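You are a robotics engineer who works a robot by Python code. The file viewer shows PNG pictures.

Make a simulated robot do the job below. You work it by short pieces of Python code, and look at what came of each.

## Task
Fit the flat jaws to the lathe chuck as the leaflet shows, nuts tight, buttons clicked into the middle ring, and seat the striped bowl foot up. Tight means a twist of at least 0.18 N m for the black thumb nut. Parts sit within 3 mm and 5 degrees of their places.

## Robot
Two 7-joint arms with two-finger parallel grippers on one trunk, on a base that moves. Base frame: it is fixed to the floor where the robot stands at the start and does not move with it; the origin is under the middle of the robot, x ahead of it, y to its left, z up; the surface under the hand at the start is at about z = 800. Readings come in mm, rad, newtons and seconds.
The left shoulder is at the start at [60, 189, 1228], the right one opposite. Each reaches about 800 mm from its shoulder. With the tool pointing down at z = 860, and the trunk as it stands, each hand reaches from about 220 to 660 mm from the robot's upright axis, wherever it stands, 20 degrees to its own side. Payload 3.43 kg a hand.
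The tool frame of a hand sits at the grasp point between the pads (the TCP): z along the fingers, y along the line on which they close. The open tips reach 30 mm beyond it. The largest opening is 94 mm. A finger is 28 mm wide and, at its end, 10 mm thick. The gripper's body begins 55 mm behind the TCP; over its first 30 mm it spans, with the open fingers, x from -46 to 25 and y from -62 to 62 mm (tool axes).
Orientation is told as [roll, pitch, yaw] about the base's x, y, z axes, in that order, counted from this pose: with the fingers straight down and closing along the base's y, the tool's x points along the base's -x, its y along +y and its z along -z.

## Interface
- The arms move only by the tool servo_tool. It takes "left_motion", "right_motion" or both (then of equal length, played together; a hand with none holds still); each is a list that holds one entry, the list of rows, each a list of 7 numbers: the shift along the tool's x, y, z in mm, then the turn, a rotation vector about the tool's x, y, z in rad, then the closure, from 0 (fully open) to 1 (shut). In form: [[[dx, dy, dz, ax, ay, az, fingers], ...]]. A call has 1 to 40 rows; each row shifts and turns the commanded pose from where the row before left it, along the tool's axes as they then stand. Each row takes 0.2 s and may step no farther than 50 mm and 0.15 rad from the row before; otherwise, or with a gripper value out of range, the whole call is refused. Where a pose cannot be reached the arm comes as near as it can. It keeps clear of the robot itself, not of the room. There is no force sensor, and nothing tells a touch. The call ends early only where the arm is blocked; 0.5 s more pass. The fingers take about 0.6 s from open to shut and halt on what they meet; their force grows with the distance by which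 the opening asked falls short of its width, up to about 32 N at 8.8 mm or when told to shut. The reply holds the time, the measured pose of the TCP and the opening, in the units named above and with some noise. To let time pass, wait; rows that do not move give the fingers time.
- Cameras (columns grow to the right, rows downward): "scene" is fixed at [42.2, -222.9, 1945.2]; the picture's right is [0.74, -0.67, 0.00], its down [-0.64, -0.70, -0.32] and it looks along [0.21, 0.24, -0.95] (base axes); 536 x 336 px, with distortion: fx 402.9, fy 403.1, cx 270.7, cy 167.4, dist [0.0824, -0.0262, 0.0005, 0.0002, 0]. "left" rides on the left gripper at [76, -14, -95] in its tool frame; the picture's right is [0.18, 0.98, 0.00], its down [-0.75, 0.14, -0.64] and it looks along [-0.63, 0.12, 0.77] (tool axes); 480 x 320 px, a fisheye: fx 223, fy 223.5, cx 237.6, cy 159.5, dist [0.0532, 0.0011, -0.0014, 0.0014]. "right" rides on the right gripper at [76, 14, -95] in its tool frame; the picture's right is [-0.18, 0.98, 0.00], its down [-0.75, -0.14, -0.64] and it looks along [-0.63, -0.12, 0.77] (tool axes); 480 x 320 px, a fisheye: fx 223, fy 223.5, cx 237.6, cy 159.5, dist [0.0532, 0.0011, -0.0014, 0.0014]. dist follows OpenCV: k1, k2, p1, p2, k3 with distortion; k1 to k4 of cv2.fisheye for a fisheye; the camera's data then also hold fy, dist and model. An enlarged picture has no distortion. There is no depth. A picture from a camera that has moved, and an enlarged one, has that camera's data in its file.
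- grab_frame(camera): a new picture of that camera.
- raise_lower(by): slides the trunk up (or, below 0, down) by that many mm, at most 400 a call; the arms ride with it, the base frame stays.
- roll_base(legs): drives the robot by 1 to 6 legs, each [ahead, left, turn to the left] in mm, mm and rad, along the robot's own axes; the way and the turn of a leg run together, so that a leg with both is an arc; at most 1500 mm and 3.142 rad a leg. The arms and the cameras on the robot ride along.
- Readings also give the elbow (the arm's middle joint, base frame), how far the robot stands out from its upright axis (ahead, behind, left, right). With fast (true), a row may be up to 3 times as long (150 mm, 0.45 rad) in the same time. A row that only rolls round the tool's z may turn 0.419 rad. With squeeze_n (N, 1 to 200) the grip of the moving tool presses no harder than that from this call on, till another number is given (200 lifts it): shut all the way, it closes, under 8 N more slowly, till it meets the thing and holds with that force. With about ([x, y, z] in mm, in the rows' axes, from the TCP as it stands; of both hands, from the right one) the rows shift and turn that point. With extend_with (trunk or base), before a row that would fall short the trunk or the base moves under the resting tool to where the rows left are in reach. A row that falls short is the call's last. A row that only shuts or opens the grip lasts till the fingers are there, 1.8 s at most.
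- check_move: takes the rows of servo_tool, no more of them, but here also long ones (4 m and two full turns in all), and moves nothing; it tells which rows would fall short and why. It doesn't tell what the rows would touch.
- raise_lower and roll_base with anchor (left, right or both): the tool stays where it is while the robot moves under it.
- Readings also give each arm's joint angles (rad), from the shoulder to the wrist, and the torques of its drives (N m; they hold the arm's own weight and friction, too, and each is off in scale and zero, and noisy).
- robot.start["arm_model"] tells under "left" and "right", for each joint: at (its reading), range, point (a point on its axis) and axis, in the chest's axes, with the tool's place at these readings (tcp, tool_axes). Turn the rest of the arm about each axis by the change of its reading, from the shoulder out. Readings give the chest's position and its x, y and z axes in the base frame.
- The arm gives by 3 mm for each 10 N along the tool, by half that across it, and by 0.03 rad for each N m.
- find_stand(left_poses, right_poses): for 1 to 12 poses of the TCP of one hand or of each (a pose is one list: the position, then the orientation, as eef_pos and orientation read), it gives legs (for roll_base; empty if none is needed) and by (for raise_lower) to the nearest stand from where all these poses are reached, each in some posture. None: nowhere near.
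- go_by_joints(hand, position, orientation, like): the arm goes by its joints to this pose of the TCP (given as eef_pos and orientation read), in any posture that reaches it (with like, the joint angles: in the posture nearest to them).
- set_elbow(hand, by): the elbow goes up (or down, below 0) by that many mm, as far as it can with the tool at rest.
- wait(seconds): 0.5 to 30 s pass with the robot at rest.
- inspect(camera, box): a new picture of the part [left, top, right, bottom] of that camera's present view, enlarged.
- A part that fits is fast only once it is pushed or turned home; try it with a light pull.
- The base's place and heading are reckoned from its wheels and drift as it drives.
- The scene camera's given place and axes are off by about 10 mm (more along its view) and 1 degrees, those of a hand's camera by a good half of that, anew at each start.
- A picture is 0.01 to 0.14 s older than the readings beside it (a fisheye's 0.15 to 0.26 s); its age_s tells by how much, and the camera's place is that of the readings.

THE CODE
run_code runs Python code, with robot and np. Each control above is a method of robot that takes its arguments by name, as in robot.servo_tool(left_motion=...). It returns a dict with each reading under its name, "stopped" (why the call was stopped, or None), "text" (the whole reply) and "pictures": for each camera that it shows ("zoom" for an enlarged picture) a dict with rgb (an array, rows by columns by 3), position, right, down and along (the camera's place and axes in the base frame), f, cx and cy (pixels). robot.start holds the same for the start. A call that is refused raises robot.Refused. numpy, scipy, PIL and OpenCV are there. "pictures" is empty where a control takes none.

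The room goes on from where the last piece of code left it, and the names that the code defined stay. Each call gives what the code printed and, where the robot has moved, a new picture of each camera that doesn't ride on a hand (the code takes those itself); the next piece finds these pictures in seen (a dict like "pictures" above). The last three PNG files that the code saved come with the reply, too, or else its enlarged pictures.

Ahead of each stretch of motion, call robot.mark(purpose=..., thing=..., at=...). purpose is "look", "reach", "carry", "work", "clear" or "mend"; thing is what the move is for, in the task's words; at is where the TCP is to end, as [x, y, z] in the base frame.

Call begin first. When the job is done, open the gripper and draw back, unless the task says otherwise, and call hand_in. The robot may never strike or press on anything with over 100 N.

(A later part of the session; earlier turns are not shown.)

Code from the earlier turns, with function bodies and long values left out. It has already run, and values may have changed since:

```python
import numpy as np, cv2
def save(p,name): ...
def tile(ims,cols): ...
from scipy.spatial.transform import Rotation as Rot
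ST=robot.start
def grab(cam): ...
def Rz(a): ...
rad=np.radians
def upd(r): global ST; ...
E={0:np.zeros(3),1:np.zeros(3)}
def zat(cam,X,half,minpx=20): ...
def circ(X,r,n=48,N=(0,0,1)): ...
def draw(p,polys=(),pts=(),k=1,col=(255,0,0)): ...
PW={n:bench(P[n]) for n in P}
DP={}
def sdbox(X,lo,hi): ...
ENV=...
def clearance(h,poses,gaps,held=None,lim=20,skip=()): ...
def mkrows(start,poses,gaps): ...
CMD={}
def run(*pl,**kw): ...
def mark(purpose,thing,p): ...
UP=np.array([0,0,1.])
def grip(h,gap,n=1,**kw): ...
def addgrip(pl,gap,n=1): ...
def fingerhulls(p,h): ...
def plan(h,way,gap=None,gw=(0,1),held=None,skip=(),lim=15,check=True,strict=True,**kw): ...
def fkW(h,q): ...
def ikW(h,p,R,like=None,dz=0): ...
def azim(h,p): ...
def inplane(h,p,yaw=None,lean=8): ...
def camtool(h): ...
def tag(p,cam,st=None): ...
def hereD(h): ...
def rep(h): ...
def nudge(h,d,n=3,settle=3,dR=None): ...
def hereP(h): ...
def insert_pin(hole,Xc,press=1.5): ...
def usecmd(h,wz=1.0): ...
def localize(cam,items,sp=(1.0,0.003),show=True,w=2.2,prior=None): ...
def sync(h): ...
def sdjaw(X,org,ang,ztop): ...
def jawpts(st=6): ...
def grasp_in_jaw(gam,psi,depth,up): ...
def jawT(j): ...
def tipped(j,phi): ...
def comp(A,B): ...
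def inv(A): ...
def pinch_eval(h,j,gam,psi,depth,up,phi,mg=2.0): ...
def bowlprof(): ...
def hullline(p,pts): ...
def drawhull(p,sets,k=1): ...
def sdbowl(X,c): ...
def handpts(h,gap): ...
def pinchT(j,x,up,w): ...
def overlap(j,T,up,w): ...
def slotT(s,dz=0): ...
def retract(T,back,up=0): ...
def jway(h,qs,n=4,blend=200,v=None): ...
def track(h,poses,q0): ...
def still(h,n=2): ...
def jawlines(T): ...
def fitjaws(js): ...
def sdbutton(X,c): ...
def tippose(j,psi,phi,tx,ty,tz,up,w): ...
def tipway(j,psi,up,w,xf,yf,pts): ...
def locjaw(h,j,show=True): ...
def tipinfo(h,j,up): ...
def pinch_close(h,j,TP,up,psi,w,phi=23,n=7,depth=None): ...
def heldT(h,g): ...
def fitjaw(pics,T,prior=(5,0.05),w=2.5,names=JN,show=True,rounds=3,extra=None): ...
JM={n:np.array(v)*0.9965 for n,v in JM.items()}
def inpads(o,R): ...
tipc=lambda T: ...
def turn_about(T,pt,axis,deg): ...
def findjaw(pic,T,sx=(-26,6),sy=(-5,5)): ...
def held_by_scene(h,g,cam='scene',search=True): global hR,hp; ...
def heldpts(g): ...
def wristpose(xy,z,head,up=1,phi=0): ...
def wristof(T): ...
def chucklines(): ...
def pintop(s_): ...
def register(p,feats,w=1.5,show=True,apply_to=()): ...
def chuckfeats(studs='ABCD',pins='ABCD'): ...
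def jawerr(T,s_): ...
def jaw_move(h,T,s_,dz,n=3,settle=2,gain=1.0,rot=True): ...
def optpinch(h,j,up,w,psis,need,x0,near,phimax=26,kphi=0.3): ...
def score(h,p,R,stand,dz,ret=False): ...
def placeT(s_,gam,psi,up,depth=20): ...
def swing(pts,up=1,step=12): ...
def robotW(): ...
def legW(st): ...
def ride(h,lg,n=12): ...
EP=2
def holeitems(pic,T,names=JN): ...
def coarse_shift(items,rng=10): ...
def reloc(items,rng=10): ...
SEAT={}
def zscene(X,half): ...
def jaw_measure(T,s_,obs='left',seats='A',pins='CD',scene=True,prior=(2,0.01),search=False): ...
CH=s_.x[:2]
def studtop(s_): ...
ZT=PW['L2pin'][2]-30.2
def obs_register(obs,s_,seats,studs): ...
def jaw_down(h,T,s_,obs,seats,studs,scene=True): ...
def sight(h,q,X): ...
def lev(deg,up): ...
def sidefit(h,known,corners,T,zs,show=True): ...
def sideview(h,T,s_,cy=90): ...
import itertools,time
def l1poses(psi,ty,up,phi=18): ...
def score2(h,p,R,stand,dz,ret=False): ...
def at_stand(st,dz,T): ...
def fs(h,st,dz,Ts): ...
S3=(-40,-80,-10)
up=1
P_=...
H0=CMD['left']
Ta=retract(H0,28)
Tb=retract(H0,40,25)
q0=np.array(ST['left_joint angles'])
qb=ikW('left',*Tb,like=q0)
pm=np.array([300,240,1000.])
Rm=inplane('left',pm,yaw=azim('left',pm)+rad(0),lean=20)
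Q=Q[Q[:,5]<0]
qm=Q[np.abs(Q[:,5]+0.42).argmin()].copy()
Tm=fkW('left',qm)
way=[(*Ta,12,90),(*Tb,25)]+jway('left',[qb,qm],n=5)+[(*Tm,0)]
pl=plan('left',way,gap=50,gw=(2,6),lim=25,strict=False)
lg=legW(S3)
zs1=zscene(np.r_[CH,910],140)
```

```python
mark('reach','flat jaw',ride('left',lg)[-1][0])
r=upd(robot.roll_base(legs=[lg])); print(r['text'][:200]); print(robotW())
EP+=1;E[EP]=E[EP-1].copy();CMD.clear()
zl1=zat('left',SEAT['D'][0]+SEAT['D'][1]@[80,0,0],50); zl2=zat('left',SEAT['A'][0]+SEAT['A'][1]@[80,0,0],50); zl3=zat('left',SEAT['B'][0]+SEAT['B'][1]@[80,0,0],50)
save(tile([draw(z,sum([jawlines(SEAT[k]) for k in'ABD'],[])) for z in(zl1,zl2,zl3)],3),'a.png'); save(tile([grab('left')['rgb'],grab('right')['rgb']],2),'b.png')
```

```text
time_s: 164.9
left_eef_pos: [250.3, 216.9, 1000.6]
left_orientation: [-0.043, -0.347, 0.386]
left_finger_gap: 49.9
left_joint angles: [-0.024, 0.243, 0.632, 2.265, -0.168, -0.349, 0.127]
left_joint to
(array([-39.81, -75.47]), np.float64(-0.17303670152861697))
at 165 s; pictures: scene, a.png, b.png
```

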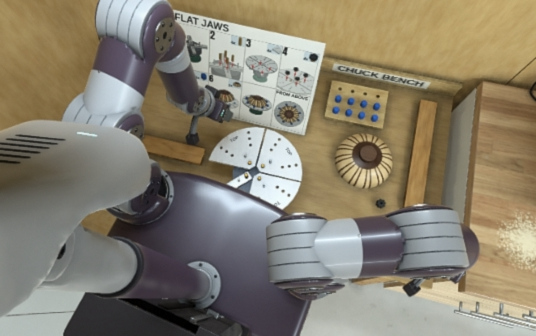

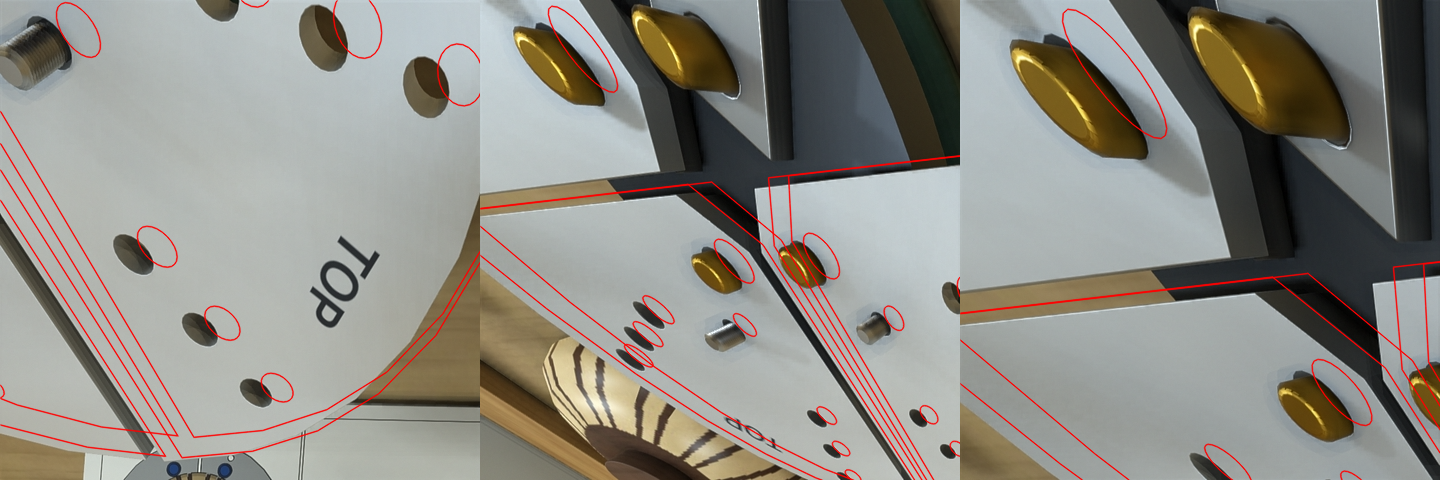

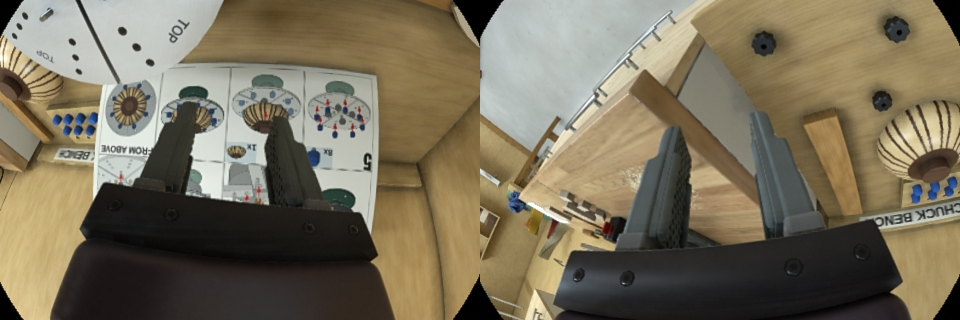

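```python
items=[]
for k,ns in(('D',['h1','h2','h3']),('D',['h4','h5','h6']),('A',['h4','h5','h6']),('A',['h1','h2','h3'])):
    X=np.array([SEAT[k][0]+SEAT[k][1]@np.r_[JM[n],0] for n in ns]); z=zat('left',X,14); items+=holeitems(z,SEAT[k],ns)
reloc(items)
pics=list({id(i[0]):i[0] for i in items}.values())
zr=[zat('right',PW['nut%d'%i]-5*UP,20) for i in(2,3,4)]+[zat('right',(PW['b01']+PW['b12'])/2,70)]
save(tile([draw(z,sum([jawlines(SEAT[k]) for k in'ABD'],[])) for z in pics],4),'a.png')
save(tile([draw(z,[circ(PW['nut%d'%i],13) for i in(1,2,3,4)]+[circ(PW['nut%d'%i],3) for i in(1,2,3,4)]+[circ(PW[k],7.5) for k in PW if k[0]=='b' and len(k)==3]) for z in zr],4),'b.png')
print({k:PW[k] for k in PW})
```

```text
coarse [ 2. -6.] E [-0.2   3.42] -0.17269162985892492 n 11 maxres px 0.75 {('left', 164.9): array([ 0.53,  0.14, -0.3 ])}
{'nut1': array([  89.05, -389.03,  821.16]), 'nut2': array([ 140.81, -426.39,  821.16]), 'nut3': array([ 235.42, -459.25,  821.17]), 'nut4': array([ 100.5 , -566.57,  821.19]), 'R1pin': array([ 317.22, -606.77,  830.3 ]), 'R1stud': array([ 317.68, -582.86,  830.26]), 'R1c1': array([ 228.1 , -539.37,  830.21]), 'R1c2': array([ 407.62, -539.91,  830.27]), 'R1c1b': array([ 227.86, -539.51,  820.42]), 'R2c1': array([ 417.53, -540.15,  830.2 ]), 'R2c1b': array([ 417.53, -540.13,  820.86]), 'R1h1': array([ 273.85, -526.71,  830.22]), 'R1h2': array([ 281.05, -544.23,  830.31]), 'R1h3': array([ 288.2 , -561.82,  830.23]), 'R1h4': array([ 361.7 , -527.01,  830.32]), 'R2h1': array([ 463.34, -527.26,  830.32]), 'batt_bot': array([ 233.53, -531.68,  799.7 ]), 'batt_top': array([ 233.55, -529.97,  820.77]), 'batt_top2': array([ 233.44, -578.97,  819.87]), 'hB': array([ 201.02, -109.85,  899.93]), 'hA': array([ 237.63, -110.09,  899.89]), 'hD': array([237.84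, -73.47, 899.91]), 'hC': array([201.18, -73.29, 899.91]), 'sAend1': array([ 279.61, -168.95,  899.92]), 'sAend2': array([ 296.09, -152.55,  899.89]), 'sBend2': array([ 158.33, -168.33,  899.97]), 'sDend': array([296.6 , -31.18, 899.89]), 'tabcorner': array([  37.85, -626.8 ,  799.72]), 'pin0': array([ 572.64, -279.94,  837.88]), 'pin1': array([ 572.5 , -319.6 ,  837.77]), 'pin2': array([ 572.25, -359.3 ,  837.88]), 'pin3': array([ 572.12, -399.26,  837.97]), 'bowltop': array([ 357.08, -391.45,  870.73]), 'leafbl': array([406.06, 216.58, 807.79]), 'leafbr': array([ 397.29, -201.66,  806.02]), 'L2pin': array([206.78, 164.82, 830.26]), 'L2stud': array([230.7 , 164.69, 830.28]), 'L2h3': array([251.63, 135.23, 830.26]), 'L2h2': array([269.08, 127.88, 830.27]), 'L2h1': array([286.57, 120.55, 830.29]), 'L2h6': array([251.9 , 193.95, 830.26]), 'L2h5': array([269.42, 201.1 , 830.27]), 'L2h4': array([286.97, 208.22, 830.28]), 'L1pin': array([207.66, 354.11, 830.27]), 'L1stud': array([231.57, 353.94, 830.28]), 'L1h3': array([252.51, 324.52, 830.26]), 'L1h2': array([269.94, 317.19, 830.25]), 'L1h1': array([287.42, 309.85, 830.25]), 'L1h6': array([252.8 , 383.21, 830.27]), 'L1h5': array([270.36, 390.38, 830.28]), 'L1h4': array([287.86, 397.54, 830.27]), 'R2pin': array([ 506.8 , -607.29,  830.27]), 'R2stud': array([ 506.86, -583.34,  830.27]), 'R2h2': array([ 470.31, -544.67,  830.28]), 'R2h3': array([ 477.55, -562.18,  830.28]), 'R2h4': array([ 550.86, -527.44,  830.29]), 'R2h6': array([ 536.29, -562.39,  830.28]), 'tB': array([ 184.03, -126.63,  924.08]), 'tA': array([ 254.53, -127.07,  924.03]), 'tD': array([254.86, -56.61, 924.06]), 'b10': array([ 532.22, -280.01,  837.43]), 'b11': array([ 532.23, -319.78,  837.46]), 'b12': array([ 532.2 , -359.69,  837.42]), 'b01': array([ 492.41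, -319.84,  837.43]), 'b00': array([ 492.32, -280.01,  837.42]), 'b13': array([ 532.33, -399.62,  837.43]), 'b03': array([ 492.34, -399.89,  837.43]), 'b02': array([ 492.23, -359.83,  837.42]), 'tC': array([184.42, -56.25, 924.09]), 'Ah1': array([ 324.37, -136.7 ,  909.97]), 'Ah2': array([ 306.96, -129.25,  909.97]), 'Ah3': array([ 289.53, -121.87,  909.97]), 'Ah4': array([ 261.71, -198.06,  909.97]), 'Ah5': array([ 254.67, -180.5 ,  909.97]), 'Ah6': array([ 247.63, -162.95,  909.97])}
at 165 s; pictures: a.png, b.png
```

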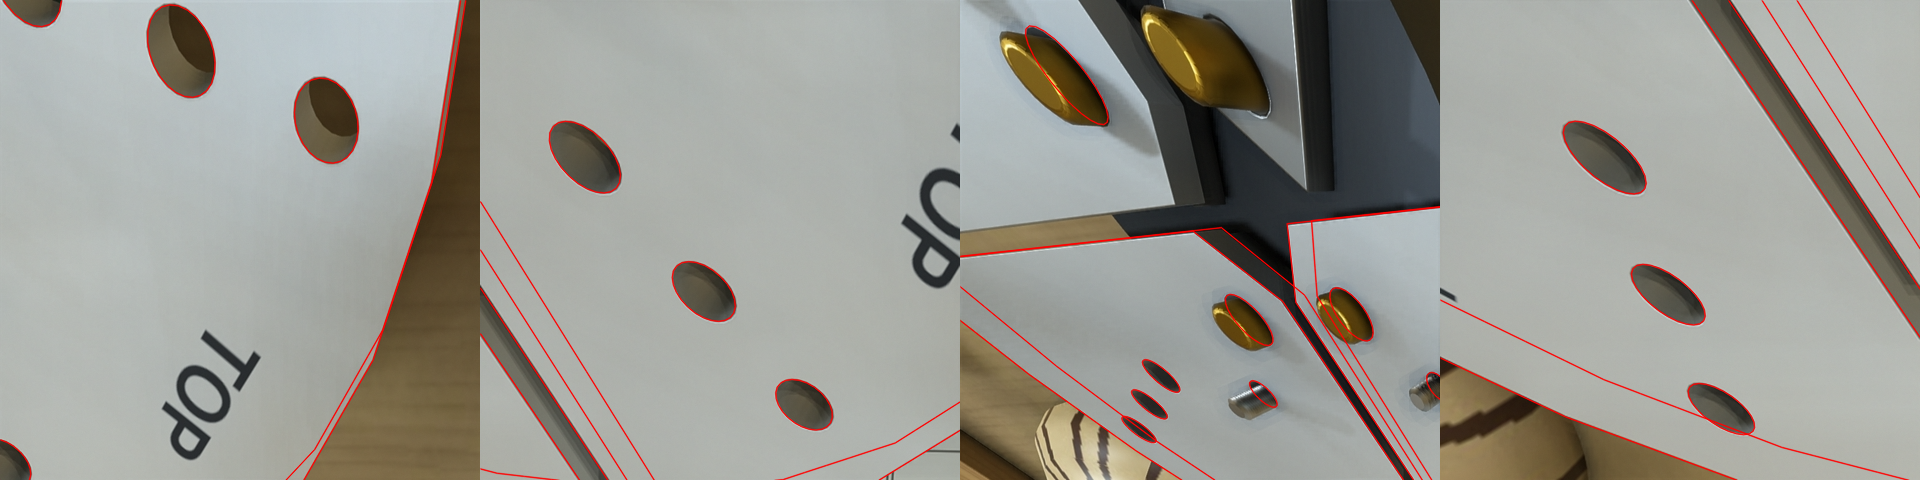

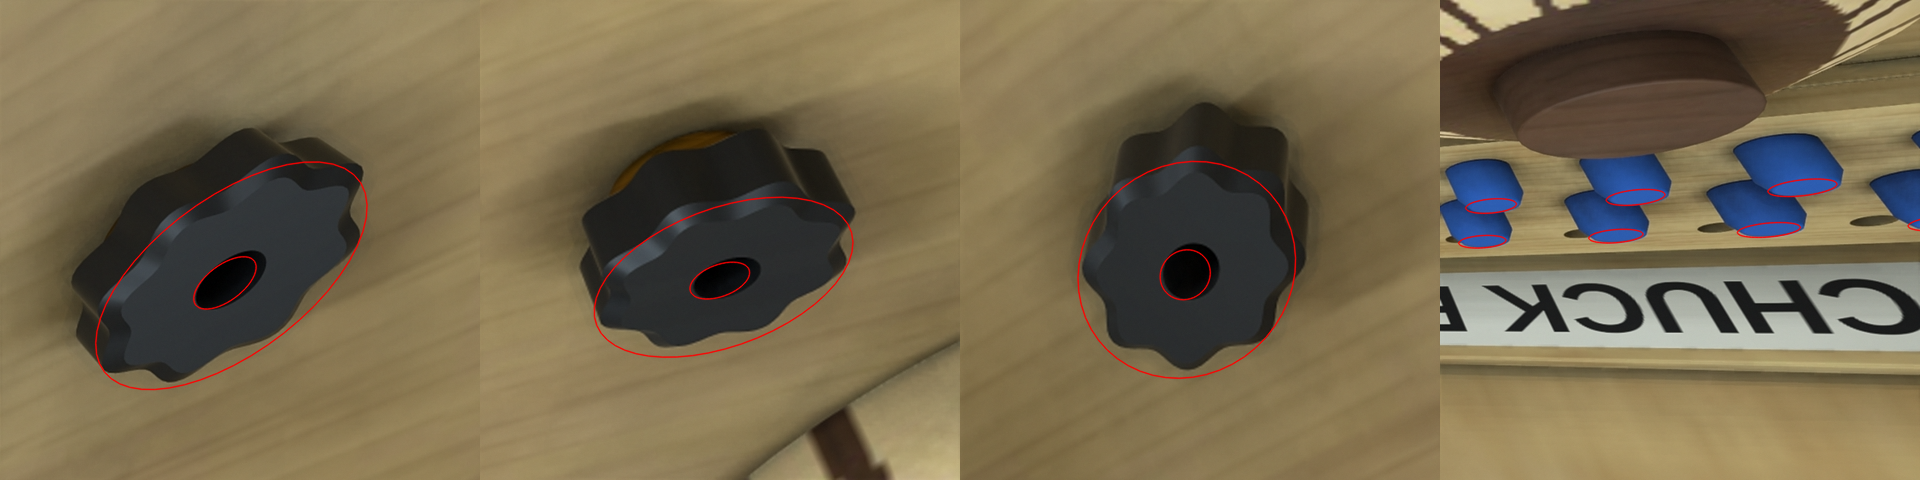

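```python
CMD['left']=hereP('left'); CMD['right']=hereP('right')
c,hd=robotW(); SN=(c[0],c[1],np.degrees(hd)); print(SN); dzN=ST['chest position'][2]-1228
q0=np.array(ST['left_joint angles']); 
Tpre=P_[0]; m,q1=score2('left',*Tpre,SN,dzN,True); print(m,q1)
Tup=tippose('L1',-24,34,141,24,85,1,60); m,qu=score2('left',*Tup,SN,dzN,True); print(m,qu,Tup[0],wristof(Tup))
qa=q0*0.45+qu*0.55; qa[5]=-0.62; qa[1:4]=[0.62,0.62,1.62]; print(qa,fkW('left',qa)[0],wristof(fkW('left',qa)))
way=jway('left',[q0,qa,qu],n=4)+[(*Tup,40),(*Tpre,0,90)]
pl2=plan('left',way,gap=60,gw=(1,6),lim=30,strict=False)
print(np.array([np.r_[p,wristof((p,R))[1:]] for p,R in pl2['poses']]).round(0)[::2]); print(track('left',pl2['poses'],q0)[::2].round(2))
```

```text
(np.float64(-41.64754703960964), np.float64(-69.0206912180131), np.float64(-9.847957085076537))
0.4299429788021478 [ 0.55  1.6   0.15  0.8   2.4  -1.58 -2.  ]
0.40989724556936435 [ 0.6   1.29  0.19  1.14  2.45 -1.36 -1.96] [330.27 374.18 926.71] [np.float64(155.70671647000876), np.float64(485.1757210379171), np.float64(304.25781498366626), np.float64(1041.3423394476283)]
[ 0.32  0.62  0.62  1.62  1.27 -0.62 -1.02] [468.74 282.45 982.18] [np.float64(63.356110532326554), np.float64(406.21172825263943), np.float64(157.82434595256862), np.float64(1132.4522332777237)]
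left 24 rows; clearance {('finger', 'leaflet'): (-3.0, 6), ('body', 'leaflet'): (25.0, 8), ('finger', 'wall'): (21.7, 15), ('finger', 'L1'): (7.9, 23), ('wrist', 'leaflet'): (21.5, 23)}
[[ 337.   42. 1000.  267.   64. 1191.]
 [ 389.   78.  998.  297.   76. 1181.]
 [ 441.  137.  996.  335.   95. 1166.]
 [ 467.  204.  992.  369.  120. 1152.]
 [ 469.  268.  985.  399.  149. 1136.]
 [ 458.  323.  980.  425.  177. 1121.]
 [ 434.  363.  974.  448.  205. 1104.]
 [ 402.  384.  964.  465.  233. 1087.]
 [ 370.  389.  950.  476.  261. 1070.]
 [ 344.  381.  934.  484.  288. 1052.]
 [ 333.  373.  913.  491.  297. 1019.]
 [ 335.  370.  887.  501.  288.  975.]]
[[-0.01  0.28  0.6   2.27 -0.13 -0.37  0.09]
 [ 0.06  0.3   0.66  2.11  0.16 -0.4  -0.14]
 [ 0.14  0.39  0.67  1.95  0.52 -0.46 -0.42]
 [ 0.22  0.47  0.68  1.78  0.87 -0.53 -0.71]
 [ 0.3   0.56  0.69  1.62  1.22 -0.6  -0.99]
 [ 0.36  0.65  0.69  1.45  1.51 -0.73 -1.23]
 [ 0.41  0.75  0.69  1.28  1.76 -0.89 -1.44]
 [ 0.47  0.84  0.7   1.11  1.98 -1.05 -1.63]
 [ 0.52  0.94  0.72  0.93  2.19 -1.21 -1.81]
 [ 0.57  1.04  0.73  0.75  2.38 -1.37 -1.98]
 [ 0.58  1.23  0.58  0.71  2.43 -1.48 -2.02]
 [ 0.55  1.45  0.47  0.56  2.41 -1.6  -2.05]]
at 165 s; pictures: scene
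```

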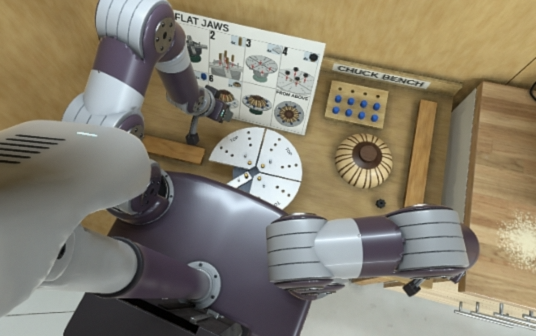

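```python
qa=np.array([0.36,0.36,0.72,1.9,1.27,-0.55,-1.02]); print(fkW('left',qa)[0],wristof(fkW('left',qa)))
way=jway('left',[q0,qa,qu],n=4)+[(*Tup,40),(*Tpre,0,90)]
pl2=plan('left',way,gap=60,gw=(1,6),lim=35,strict=False)
print(np.array([np.r_[p,wristof((p,R))[1:]] for p,R in pl2['poses']]).round(0)[::3])
gC=grasp_in_jaw(4,-26,17,1); HPc=heldpts(gC)[::3]; Tc32=comp(slotT('C',32),gC)
Tp=P_[-1]; pt=tipc(Tp); ax=np.cross(Tp[1][:,2],UP); ax/=np.linalg.norm(ax)
T2=turn_about(Tp,pt,ax,5); T2=(T2[0]+[0,0,10],T2[1]); T3=turn_about(Tp,pt,ax,9); T3=(T3[0]+[-35,-8,50],T3[1])
print(np.round(wristof(T3)),np.round(wristof(Tc32)))
hp_=handpts('left',10); ALLP=np.concatenate([hp_['finger'][::12],hp_['body'][::8],hp_['cam'][::5],hp_['wrist'][::2],HPc[::2]]); print(len(ALLP))
names=['leaflet','wall','jawA','jawB','jawD','studs','bowl','battL']
def rob(X,st=None,dz=None):
    st=SN if st is None else st; dz=dzN if dz is None else dz
    Y=(X-np.array([st[0],st[1],1228+dz]))@Rz(rad(st[2]))
    return np.minimum(sdbox(Y,[-130,-260,-205],[150,260,-90]),sdbox(Y,[-250,-170,-900],[-70,170,0]))
def cl(T):
    X=ALLP@T[1].T+T[0]; return min(min(ENV[n](X).min() for n in names),rob(X).min())
heads=np.linspace(wristof(T3)[0],wristof(Tc32)[0],17); G=np.array([(a,s) for a in range(20,481,20) for s in range(-40,341,20)],float)
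t0=time.time(); Z=np.interp(np.arange(17),[0,2,13,16],[wristof(T3)[3],965,962,945]); PH=np.interp(np.arange(17),[0,2,16],[5.5,0,0])
C=np.full((17,len(G)),1e9)
for i,h_ in enumerate(heads):
    for j,xy in enumerate(G):
        T_=wristpose(xy,Z[i],h_,1,PH[i]); m=score2('left',*T_,SN,dzN)
        if m>0.15:
            d=cl(T_)
            if d>12: C[i,j]=40*max(0,0.35-m)/0.2+30*max(0,35-d)/23
print(time.time()-t0,[(round(h_),int((c_<1e8).sum())) for h_,c_ in zip(heads,C)])
```

```text
[371.99 271.58 998.94] [np.float64(70.71065191147352), np.float64(332.7765181011237), np.float64(159.53955830574466), np.float64(1166.0754873856927)]
left 23 rows; clearance {('finger', 'wall'): (25.2, 15), ('finger', 'L1'): (7.9, 22), ('wrist', 'leaflet'): (21.5, 22), ('finger', 'table'): (32.3, 22)}
[[ 334.   43. 1000.  265.   65. 1192.]
 [ 381.  117. 1001.  291.   92. 1184.]
 [ 391.  214. 1001.  318.  130. 1173.]
 [ 379.  299.  998.  355.  171. 1157.]
 [ 381.  365.  988.  418.  214. 1122.]
 [ 355.  386.  962.  461.  259. 1083.]
 [ 334.  376.  926.  486.  296. 1038.]
 [ 335.  370.  887.  501.  288.  975.]]
[154. 460. 264. 913.] [-71.  52. 200. 937.]
324
20.620074033737183 [(154, 147), (140, 99), (126, 106), (112, 100), (97, 85), (83, 57), (69, 48), (55, 55), (41, 41), (27, 39), (13, 65), (-1, 78), (-15, 73), (-29, 64), (-43, 84), (-57, 100), (-71, 109)]
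at 165 s; pictures: scene
```

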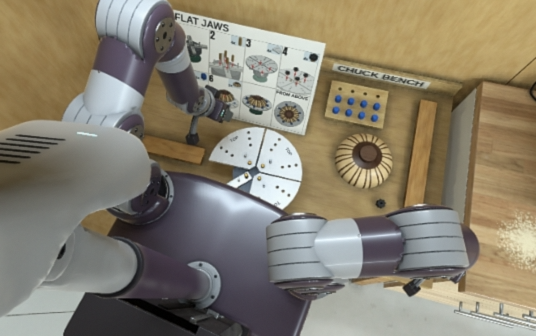

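```python
def tcpj(i,xy): T_=wristpose(xy,Z[i],heads[i],1,PH[i]); return T_[0]+T_[1]@[0,0,70]
D=np.linalg.norm(G[:,None]-G[None],axis=2)
w_s=np.array(wristof(T3)[1:3]); w_e=np.array(wristof(Tc32)[1:3])
V=np.linalg.norm(G-w_s,axis=1)**2/60+C[1]; BK=[]
for i in range(2,16):
    M=V[:,None]+D**2/60; k=M.argmin(0); BK.append(k); V=M[k,np.arange(len(G))]+C[i]
V=V+np.linalg.norm(G-w_e,axis=1)**2/60; j=V.argmin(); seq=[j]
for k in BK[::-1]: j=k[j]; seq.append(j)
Wp_=np.r_[[w_s],G[seq[::-1]],[w_e]]
from scipy.ndimage import gaussian_filter1d
Ws=Wp_.copy(); Ws[1:-1]=(Wp_[:-2]+2*Wp_[1:-1]+Wp_[2:])/4
for i in range(17):
    T_=wristpose(Ws[i],Z[i],heads[i],1,PH[i]); m,q=score2('left',*T_,SN,dzN,True); print(round(heads[i]),Ws[i],T_[0].round(0),round(m,2),round(cl(T_)),q)
```

```text
154 [460.2 264.5] [277. 355. 893.] 0.27 5 [ 0.54  1.7   0.05  1.    2.31 -1.74 -1.85]
140 [410.05 206.12] [254. 339. 929.] 0.43 18 [ 0.44  1.44  0.23  1.37  2.17 -1.58 -1.66]
126 [380. 160.] [261. 327. 965.] 0.45 30 [ 0.33  1.3   0.31  1.57  2.03 -1.56 -1.54]
112 [360. 125.] [285. 316. 965.] 0.48 39 [ 0.23  1.36  0.17  1.74  1.89 -1.53 -1.44]
97 [340. 105.] [313. 308. 964.] 0.46 34 [ 0.16  1.34  0.22  1.79  1.7  -1.54 -1.36]
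83 [320. 100.] [344. 304. 964.] 0.43 28 [ 0.15  0.86  1.18  1.14  1.48 -1.57 -1.54]
69 [300. 105.] [372. 297. 964.] 0.4 26 [ 0.16  0.85  1.19  1.21  1.22 -1.61 -1.47]
55 [280. 125.] [397. 293. 964.] 0.35 27 [ 0.25  0.8   1.28  1.2   0.89 -1.66 -1.46]
41 [260. 160.] [414. 295. 963.] 0.28 31 [ 0.42  0.78  1.32  1.21  0.48 -1.73 -1.49]
27 [235. 200.] [417. 293. 963.] 0.25 46 [ 0.63  0.74  1.41  1.17  0.01 -1.75 -1.57]
13 [200. 235.] [400. 281. 963.] 0.24 30 [ 0.87  0.74  1.41  1.2  -0.48 -1.76 -1.67]
-1 [165. 255.] [370. 251. 963.] 0.27 32 [ 1.07  0.79  1.34  1.29 -0.94 -1.74 -1.8 ]
-15 [140. 255.] [338. 202. 962.] 0.34 32 [ 1.19  0.83  1.3   1.37 -1.29 -1.67 -1.91]
-29 [120. 245.] [299. 145. 962.] 0.45 48 [ 1.26  1.39  0.42  2.03 -1.59 -1.55 -2.27]
-43 [100. 240.] [249. 100. 956.] 0.45 32 [ 1.37  0.98  1.15  1.53 -1.91 -1.38 -2.06]
-57 [ 78.08 230.08] [189.  58. 951.] 0.38 30 [ 1.5   0.99  1.21  1.49 -2.25 -1.2  -2.  ]
-71 [ 52.3  200.33] [118.   6. 945.] 0.15 17 [ 1.7   0.95  1.42  1.37 -2.7  -1.02 -1.81]
at 165 s; pictures: none, as the robot has not moved
```

```python
SW=[wristpose(Ws[i],Z[i],heads[i],1,PH[i]) for i in range(1,16)]
Tc0=comp(slotT('C',0),gC)
chain=[pl2['poses'][i] for i in range(1,23,2)]+[Tpre]+P_[1:]+[T2,T3]+SW+[Tc32,Tc0,retract(Tc0,22)]
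print(len(chain)); print(robot.check_move(left_motion=[mkrows(CMD['left'],chain,40)])['text'])
```

```text
35
every row is in reach
at 165 s; pictures: scene
```

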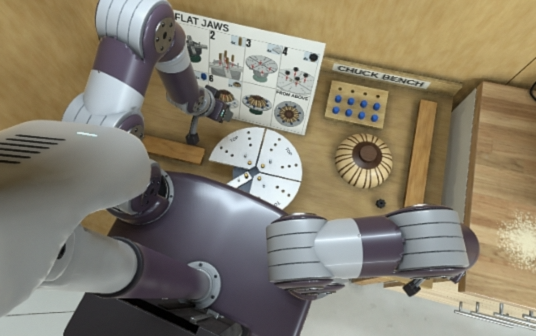

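```python
TP=P_[-1]; mark('reach','flat jaw',TP[0]); addgrip(pl2,60,3); run(pl2)
z=locjaw('left','L1'); tipinfo('left','L1',1)
save(tile([draw(z,jawlines(jawT('L1'))),grab('left')['rgb'],zscene(np.array([470,240,950.]),90)['rgb']],3),'a.png')
```

```text
t 170.8 left at [334.62 371.01 878.17] err [-0.9   2.23 -1.5 ] [-0.18 -0.08  0.28] gap 60.0 q [ 0.55  1.68 -0.06  0.96  2.4  -1.55 -1.98] tq [ -0.54 -15.9   -8.52  -3.39  -0.43  -0.98  -0.01] cz 1233.3
left loc n=2 [-0.21  0.8   0.15] [ 0.    0.   -0.02] maxres 0.1 r [5.23 4.16] true-cmd [-0.21  2.   -0.68]
tip in jaw axes [139.81  23.82  39.28] phi 24.2 roll 0.1 {}
at 171 s; pictures: scene, a.png
```

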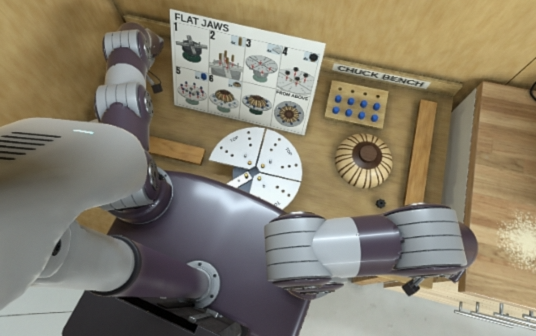

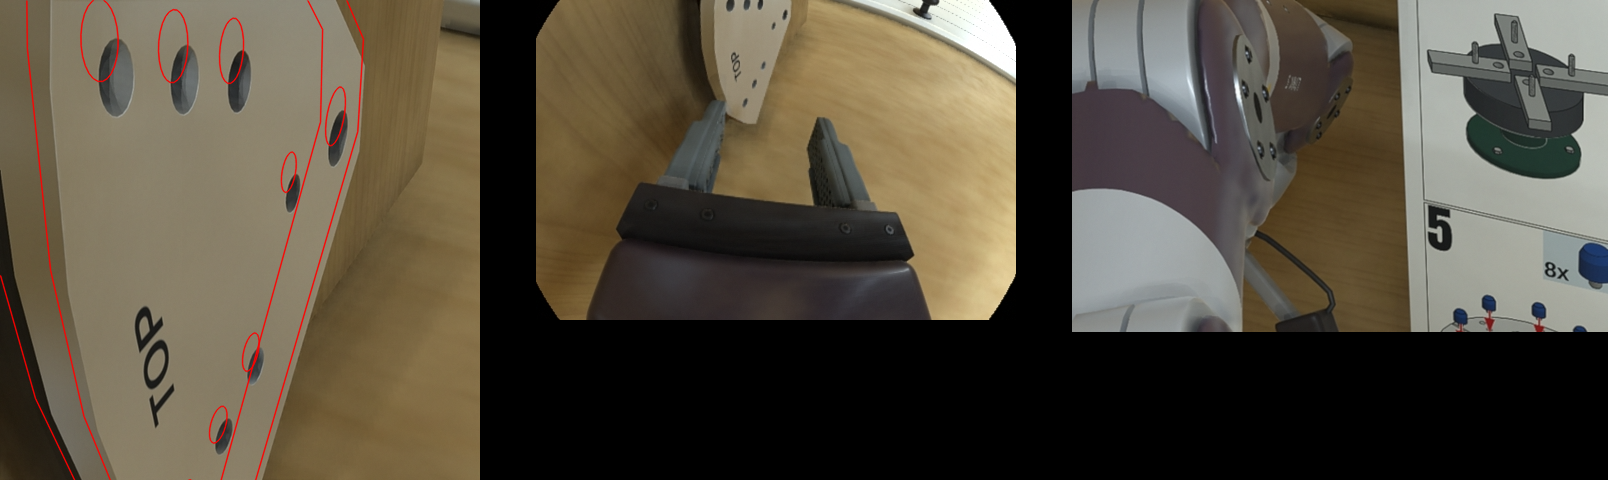

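```python
DP.pop(('left',ST['time_s']),None)
o,Rj=jawT('L1'); za=zat('left',o+Rj@[70,-20,0],45); zb=zat('left',o+Rj@[90,35,0],30)
T=findjaw(za,(o,Rj),(-12,12),(-12,12))
T=fitjaw([za,zb],T,prior=([4,4,1.0],[0.003,0.003,0.05]))
print(T[0]-o,np.degrees(Rot.from_matrix(Rj.T@T[1]).as_euler('ZYX')))
bl=[np.array([[233.5,300,ZT+20],[233.5,440,ZT+20],[284,440,ZT+20],[284,300,ZT+20]]),np.array([[284,440,ZT],[284,250,ZT]]),np.array([[40,452,ZT],[400,452,ZT]])]
zc=zat('left',o+Rj@[100,60,-20],60)
save(tile([draw(z,jawlines(T)+bl) for z in(za,zb,zc)],3),'a.png')
```

```text
coarse 74.5 (np.float64(-1.0), np.float64(4.0))
jaw fit n=9 maxres px 0.39 sd [0.1  0.08 0.06 0.05 0.06 0.04]
[-2.72  5.65 -0.37] [-0.2  -0.07  0.03]
at 171 s; pictures: a.png
```

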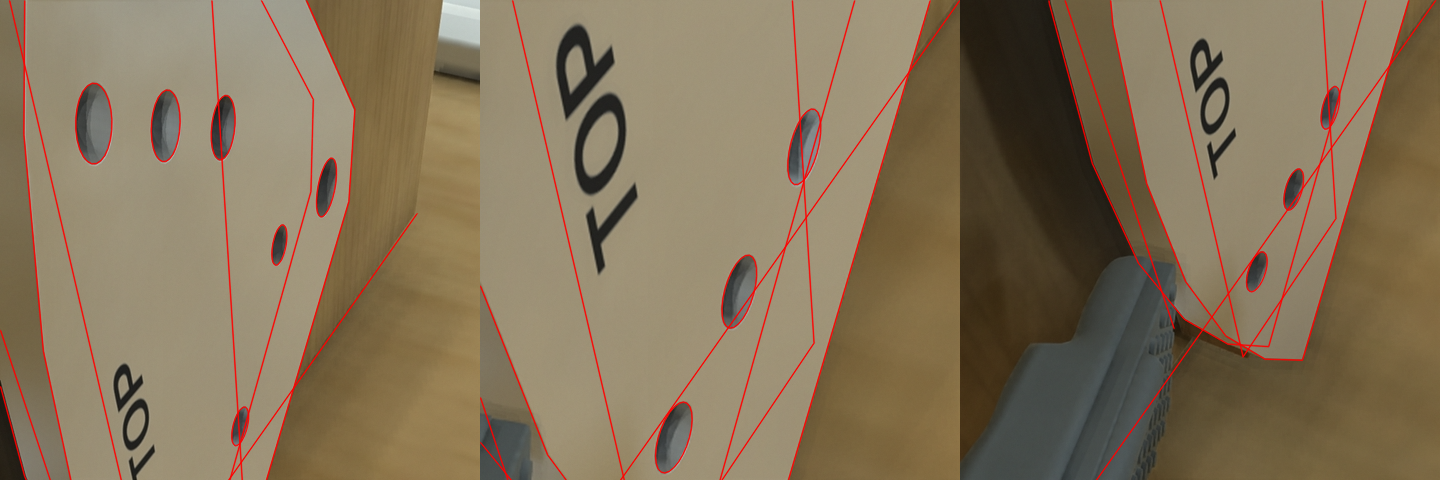

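```python
print(ST['robot x, y, heading'],ST['chest position'],ST['chest axes'],robotW())
print(fkW('left',np.array(ST['left_joint angles']))[0],hereP('left')[0])
zr=[zat('right',PW['nut%d'%i]-5*UP,20) for i in(2,4)]
zf=zat('left',hereP('left')[0]+hereP('left')[1]@[0,0,20],50); im=zf['rgb'].copy()
for Hh in fingerhulls(zf,'left'): cv2.polylines(im,[np.round(Hh*16).astype(np.int32)],True,(255,0,0),1,cv2.LINE_AA,4)
zbt=zat('left',np.array([284,250,810.]),40)
save(tile([draw(z,[circ(PW['nut%d'%i],3) for i in(1,2,3,4)]) for z in zr]+[im,draw(zbt,[np.array([[284,440,ZT+20],[284,80,ZT+20],[233.5,80,ZT+20],[233.5,440,ZT+20]]),np.array([[284,440,ZT],[284,80,ZT]])])],4),'a.png')
```

```text
[7.9, -83.7, 0.442] [8.4, -83.1, 1233.3] [[0.9031, 0.4294, -0.0011], [-0.4294, 0.9031, -0.0003], [0.0009, 0.0008, 1.0]] (array([-41.67, -68.88]), np.float64(-0.1718792757296889))
[332.58 370.69 879.38] [334.62 371.01 878.17]
at 171 s; pictures: a.png
```

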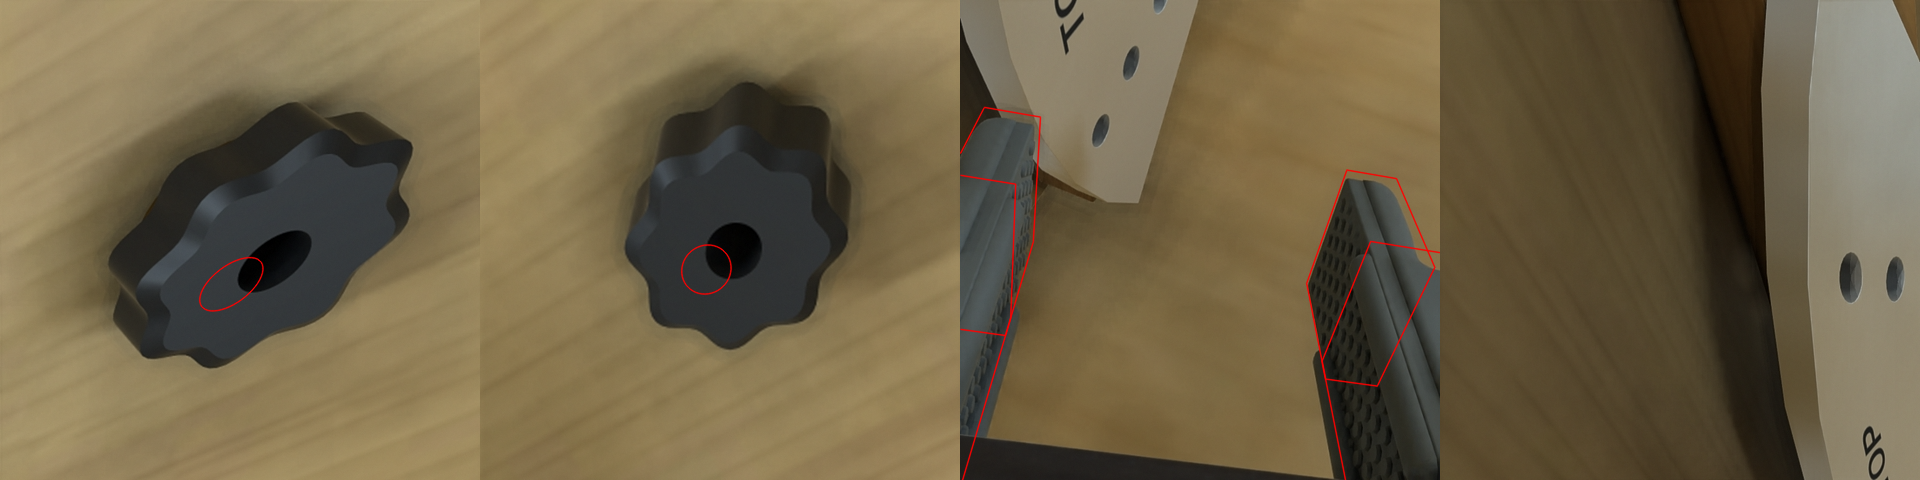

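```python
zr=[zat('right',PW['nut%d'%i]-5*UP,20) for i in(2,3,4)]
items=holeitems(za,jawT('L1'),['pin','stud','h1','h2','h3'])+holeitems(zb,jawT('L1'),['h4','h5','h6'])+[(z,PW['nut%d'%i],3.4) for z,i in zip(zr,(2,3,4))]
reloc(items)
CMD['left']=hereD('left'); CMD['right']=hereP('right'); c,hd=robotW(); SN=(c[0],c[1],np.degrees(hd)); print(SN)
z=locjaw('left','L1'); tipinfo('left','L1',1); CMD['left']=hereD('left')
save(tile([draw(z,[circ(PW['nut%d'%i],3.4) for i in(1,2,3,4)]) for z in zr]+[draw(z,jawlines(jawT('L1')))],4),'a.png')
```

```text
coarse [-1.  4.] E [ 1.05 -0.88] -0.29673190044965725 n 6 maxres px 0.61 {('left', 170.8): array([ 0.71, -0.53,  0.23]), ('right', 170.8): array([ 0.02,  0.24, -0.14])}
(np.float64(-40.37277842605964), np.float64(-72.62396207277274), np.float64(-9.97199735566727))
left loc n=7 [ 0.25 -0.06  0.37] [0.01 0.02 0.27] maxres 0.7 r [5.34 3.49 4.17 4.12 4.27 4.26 4.26] true-cmd [ 0.13  0.23 -0.02]
tip in jaw axes [141.56  18.93  39.15] phi 24.1 roll 0.1 {}
at 171 s; pictures: a.png
```

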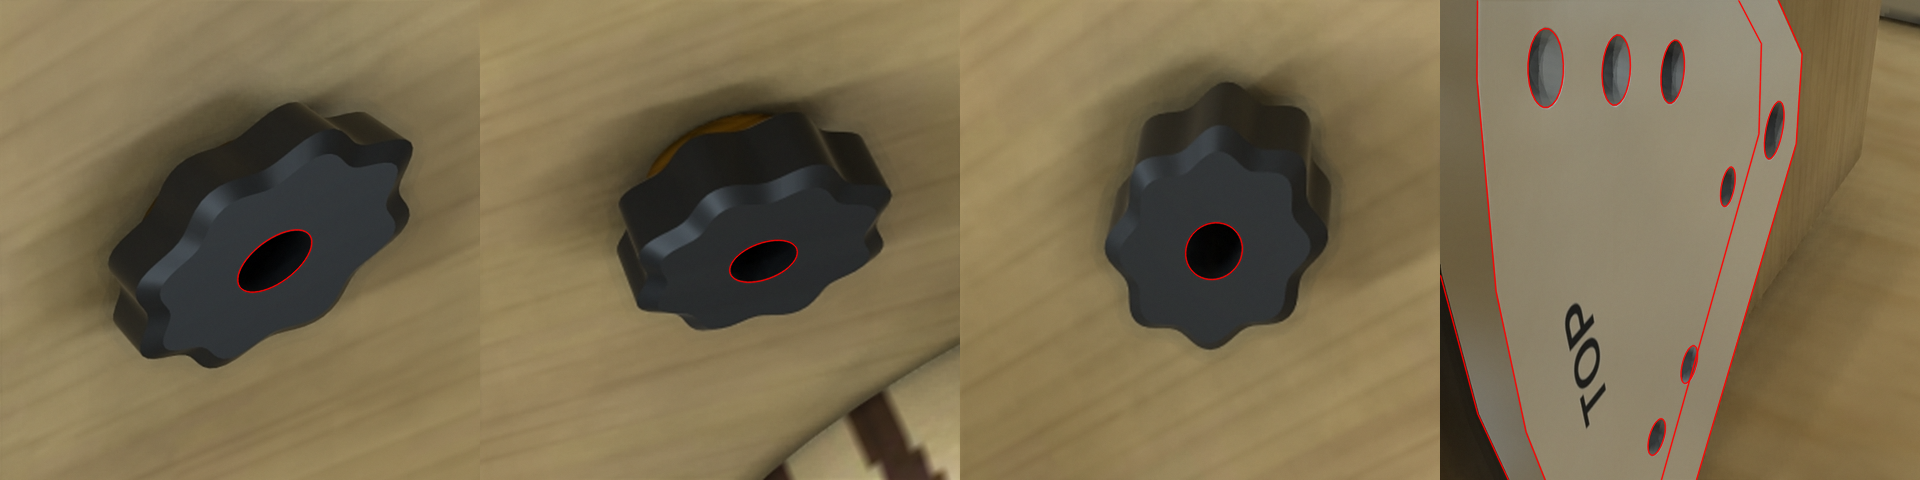

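```python
TP=tippose('L1',-26,14.5,110.8,19.1,11.3,1,60)
wa=tippose('L1',-26,19,139,22,19,1,60); wb=tippose('L1',-26,16,124,21,13,1,60)
pl=plan('left',[(*wa,6,70),(*wb,6,50),(*TP,0,40)],lim=14,acc=250)
addgrip(pl,60,2); run(pl)
z=locjaw('left','L1'); tipinfo('left','L1',1); print(overlap('L1',hereD('left'),1,60))
save(tile([draw(z,jawlines(jawT('L1'))),zat('left',TP[0]+TP[1]@[0,0,25],45)['rgb']],2),'a.png')
```

```text
left 7 rows; clearance {('finger', 'L1'): (2.2, 6), ('finger', 'table'): (2.6, 6), ('finger', 'battL'): (2.5, 6), ('body', 'table'): (13.8, 6), ('wrist', 'leaflet'): (13.4, 6)}
t 172.7 left at [311.1  361.88 847.88] err [-0.87 -1.35 -0.04] [-0.06  0.   -0.66] gap 60.5 q [ 0.54  1.89 -0.07  0.78  2.33 -1.7  -1.97] tq [ -0.39 -14.92  -8.33  -3.65  -0.44  -1.19  -0.08] cz 1233.3
left loc n=3 [ 1.56 -0.01  0.89] [-0.01 -0.01  0.19] maxres 2.1 r [4.23 4.19 4.26] true-cmd [ 0.79 -1.65  0.87]
tip in jaw axes [111.73  17.54  11.91] phi 14.5 roll 0.1 {('finger', 'table'): (3.4, 0), ('finger', 'battL'): (3.2, 0), ('finger', 'L1'): (1.3, 0)}
[np.float64(11.779889110993885), np.float64(20.96405337340574), np.float64(27.84010333061859)]
at 173 s; pictures: scene, a.png
```

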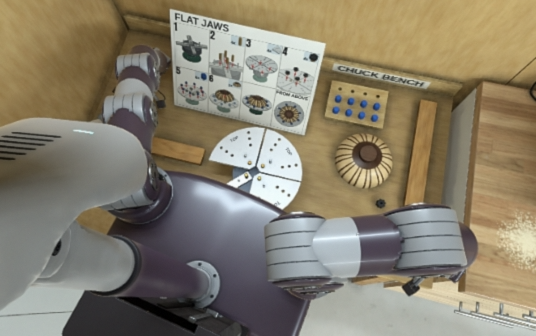

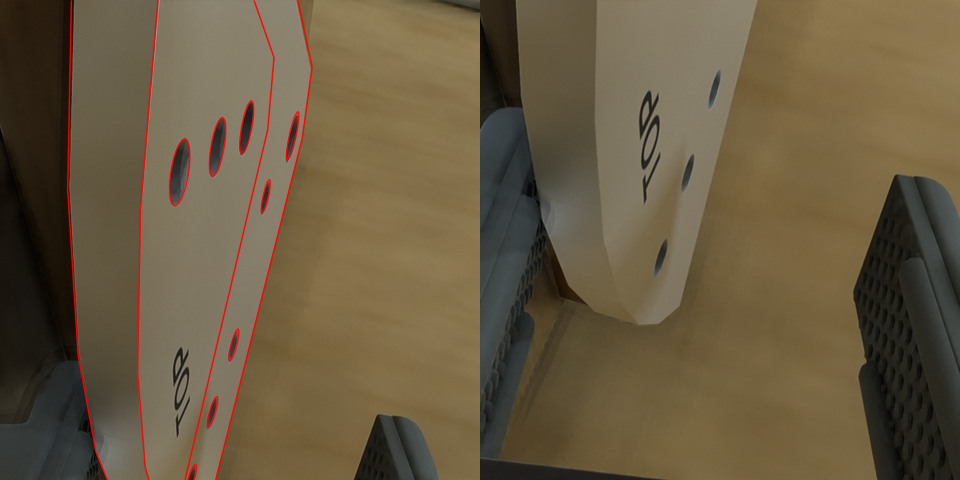

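```python
grip('left',0,1); still('left',1)
gC=grasp_in_jaw(4,-26,19,1); T=comp(hereP('left'),inv(gC))
z1=zat('left',T[0]+T[1]@[78,-20,-5],60); z2=zat('left',T[0]+T[1]@[93,-90,-5],25); z3=zat('left',T[0]+T[1]@[120,10,-5],30)
save(tile([draw(z,jawlines(T)) for z in(z1,z2,z3)],3),'a.png'); save(tile([z['rgb'] for z in(z1,z2,z3)],3),'b.png')
```

```text
t 173.6 left at [311.03 362.98 847.66] err [-0.95 -0.25 -0.25] [ 0.29  0.23 -0.54] gap 10.1 q [ 0.54  1.9  -0.08  0.76  2.33 -1.71 -1.98] tq [ -0.58 -14.85  -8.14  -3.46  -0.53  -0.86  -0.09] cz 1233.3
t 173.9 left at [311.   362.88 847.59] err [-0.98 -0.34 -0.32] [ 0.31  0.25 -0.6 ] gap 10.1 q [ 0.54  1.9  -0.08  0.76  2.33 -1.71 -1.98] tq [ -0.38 -14.96  -7.83  -3.33  -0.37  -0.91  -0.16] cz 1233.3
at 174 s; pictures: scene, a.png, b.png
```

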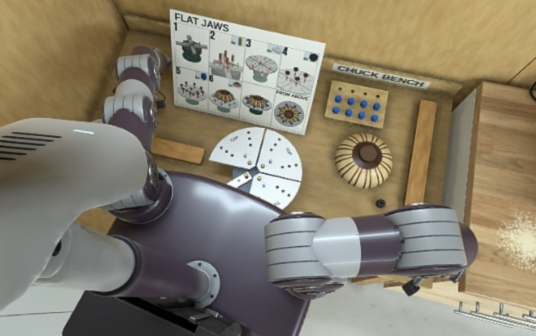

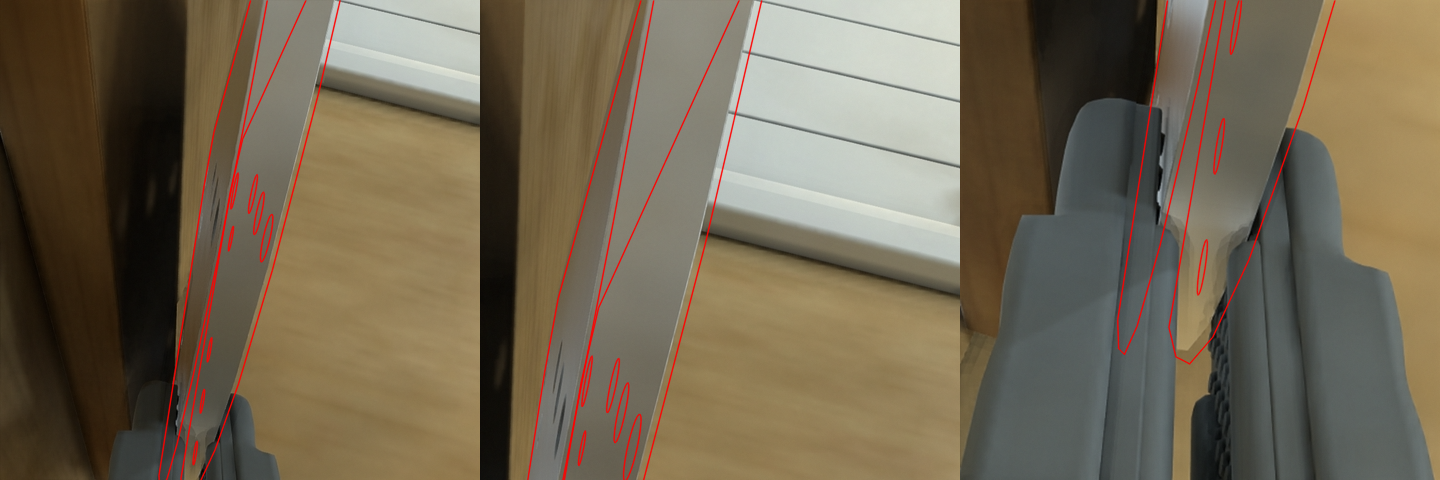

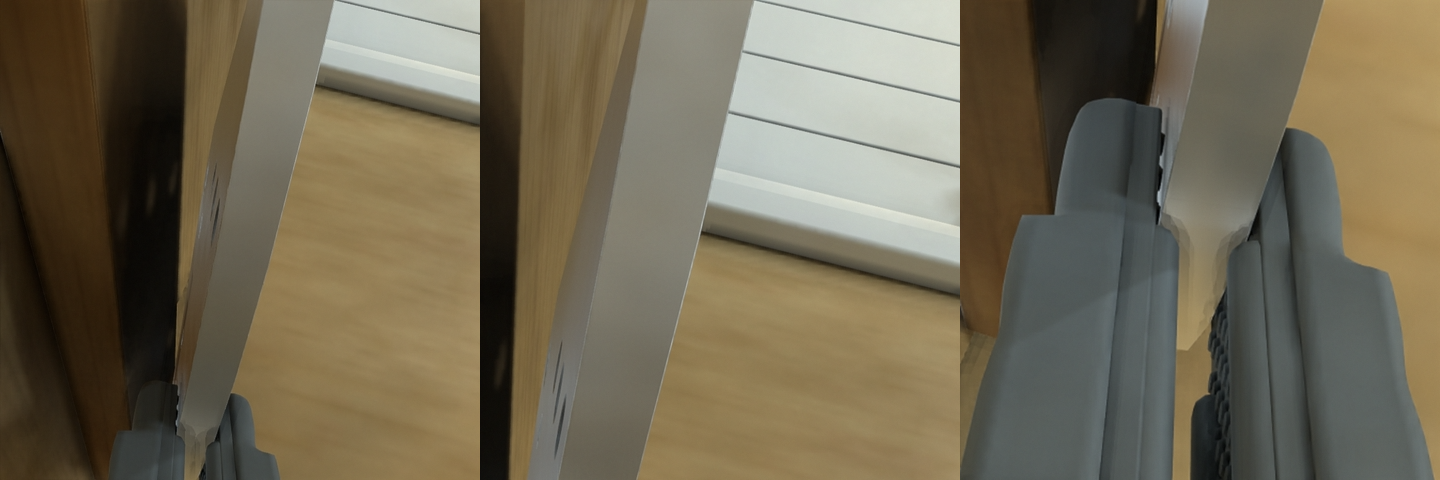

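```python
ENV.pop('L1',None)
Tp=CMD['left']; pt=tipc(Tp); ax=np.cross(Tp[1][:,2],UP); ax/=np.linalg.norm(ax)
T2=turn_about(Tp,pt,ax,4); T2=(T2[0]+[-3,-3,12],T2[1]); T3=turn_about(Tp,pt,ax,9); T3=(T3[0]+[-30,-18,48],T3[1])
TcH=comp(slotT('C',34),gC); w1=wristof(TcH); w3=wristof(T3)
pts=[[w3[0],*w3[1:],5.5]]+[[heads[i],*(Ws[i]+([0,-8] if i==1 else 0)),Z[i],PH[i]] for i in range(1,16)]+[[w1[0],w1[1],w1[2],w1[3]+10,0]]
way=[(*T2,8,70),(*T3,30,110)]+swing(pts,up=1,step=7)+[(TcH[0]+9*UP,TcH[1],8,60),(*TcH,0,40)]
pl=plan('left',way,held=heldpts(gC),lim=22,v=190,w=0.55,acc=260)
print(np.array([np.r_[p,wristof((p,R))] for p,R in pl['poses']]).round(0)[::3]); 
print('robot clearance',min(rob(ALLP@R.T+p).min() for p,R in pl['poses']))
ch=pl['poses'][::2]+[pl['poses'][-1]]; print(len(ch),robot.check_move(left_motion=[mkrows(CMD['left'],ch,0)])['text'])
```

```text
left 46 rows; clearance {('finger', 'battL'): (9.5, 0), ('body', 'table'): (17.2, 0), ('wrist', 'leaflet'): (-4.0, 5), ('held', 'table'): (18.0, 0), ('held', 'wall'): (1.9, 0), ('held', 'battL'): (2.9, 0), ('held', 'leaflet'): (19.9, 27), ('held', 'studs'): (10.5, 45), ('held', 'pins'): (15.5, 45)}
[[311. 362. 850. 154. 490. 274. 898.]
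 [289. 348. 884. 154. 471. 258. 908.]
 [255. 331. 930. 140. 411. 198. 939.]
 [267. 323. 965. 121. 374. 148. 965.]
 [302. 311. 965. 103. 348. 111. 965.]
 [342. 304. 964.  84. 321. 100. 964.]
 [379. 295. 964.  66. 295. 108. 964.]
 [408. 294. 963.  47. 269. 144. 963.]
 [417. 294. 963.  29. 237. 195. 963.]
 [394. 276. 963.  10. 192. 240. 963.]
 [354. 225. 962.  -8. 151. 255. 962.]
 [306. 154. 962. -27. 123. 247. 962.]
 [240.  93. 955. -45.  96. 239. 955.]
 [167.  41. 950. -62.  70. 222. 950.]
 [135.  17. 949. -68.  59. 207. 949.]
 [119.   4. 939. -71.  53. 198. 939.]]
robot clearance 27.726443999664955
24 every row is in reach
at 174 s; pictures: scene
```

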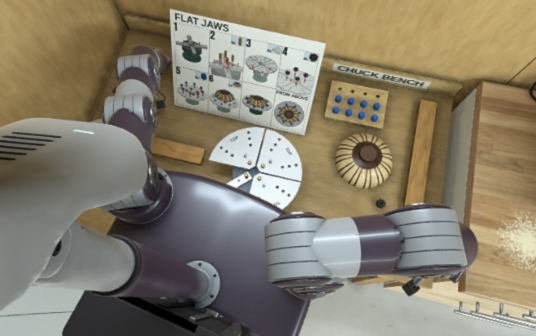

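```python
T2=turn_about(Tp,pt,ax,3); T2=(T2[0]+[-6,-3,14],T2[1]); T3=turn_about(Tp,pt,ax,7); T3=(T3[0]+[-62,-10,66],T3[1]); w3=wristof(T3); print(w3)
pts=[[w3[0],*w3[1:],7.5],[142,388,205,962,3],[126,368,158,965,0],[112,352,125,965,0]]+[[heads[i],*Ws[i],Z[i],PH[i]] for i in range(4,16)]+[[w1[0],w1[1],w1[2],w1[3]+10,0]]
way=[(*T2,8,70),(*T3,30,120)]+swing(pts,up=1,step=7)+[(TcH[0]+9*UP,TcH[1],8,60),(*TcH,0,40)]
pl=plan('left',way,held=heldpts(gC),lim=22,v=190,w=0.55,acc=260)
print([(i,round(float(ENV['wall'](heldpts(gC)@R.T+p).min())),round(float(ENV['leaflet'](handpts('left',10)['wrist']@R.T+p).min()))) for i,(p,R) in enumerate(pl['poses'][:14])])
ch=pl['poses'][::2]+[pl['poses'][-1]]; print(len(ch),robot.check_move(left_motion=[mkrows(CMD['left'],ch,0)])['text'])
```

```text
[np.float64(153.70671647000876), np.float64(432.7769086154723), np.float64(262.9042351673671), np.float64(937.3186719620758)]
left 46 rows; clearance {('finger', 'battL'): (11.2, 0), ('body', 'table'): (18.8, 0), ('wrist', 'leaflet'): (2.9, 2), ('held', 'table'): (19.8, 0), ('held', 'wall'): (2.2, 0), ('held', 'battL'): (4.9, 0), ('held', 'studs'): (10.5, 45), ('held', 'pins'): (15.5, 45)}
[(0, 2, 12), (1, 4, 9), (2, 6, 3), (3, 8, 5), (4, 11, 12), (5, 17, 23), (6, 23, 42), (7, 26, 54), (8, 27, 60), (9, 29, 66), (10, 34, 73), (11, 40, 79), (12, 41, 84), (13, 35, 87)]
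24 every row is in reach
at 174 s; pictures: scene
```

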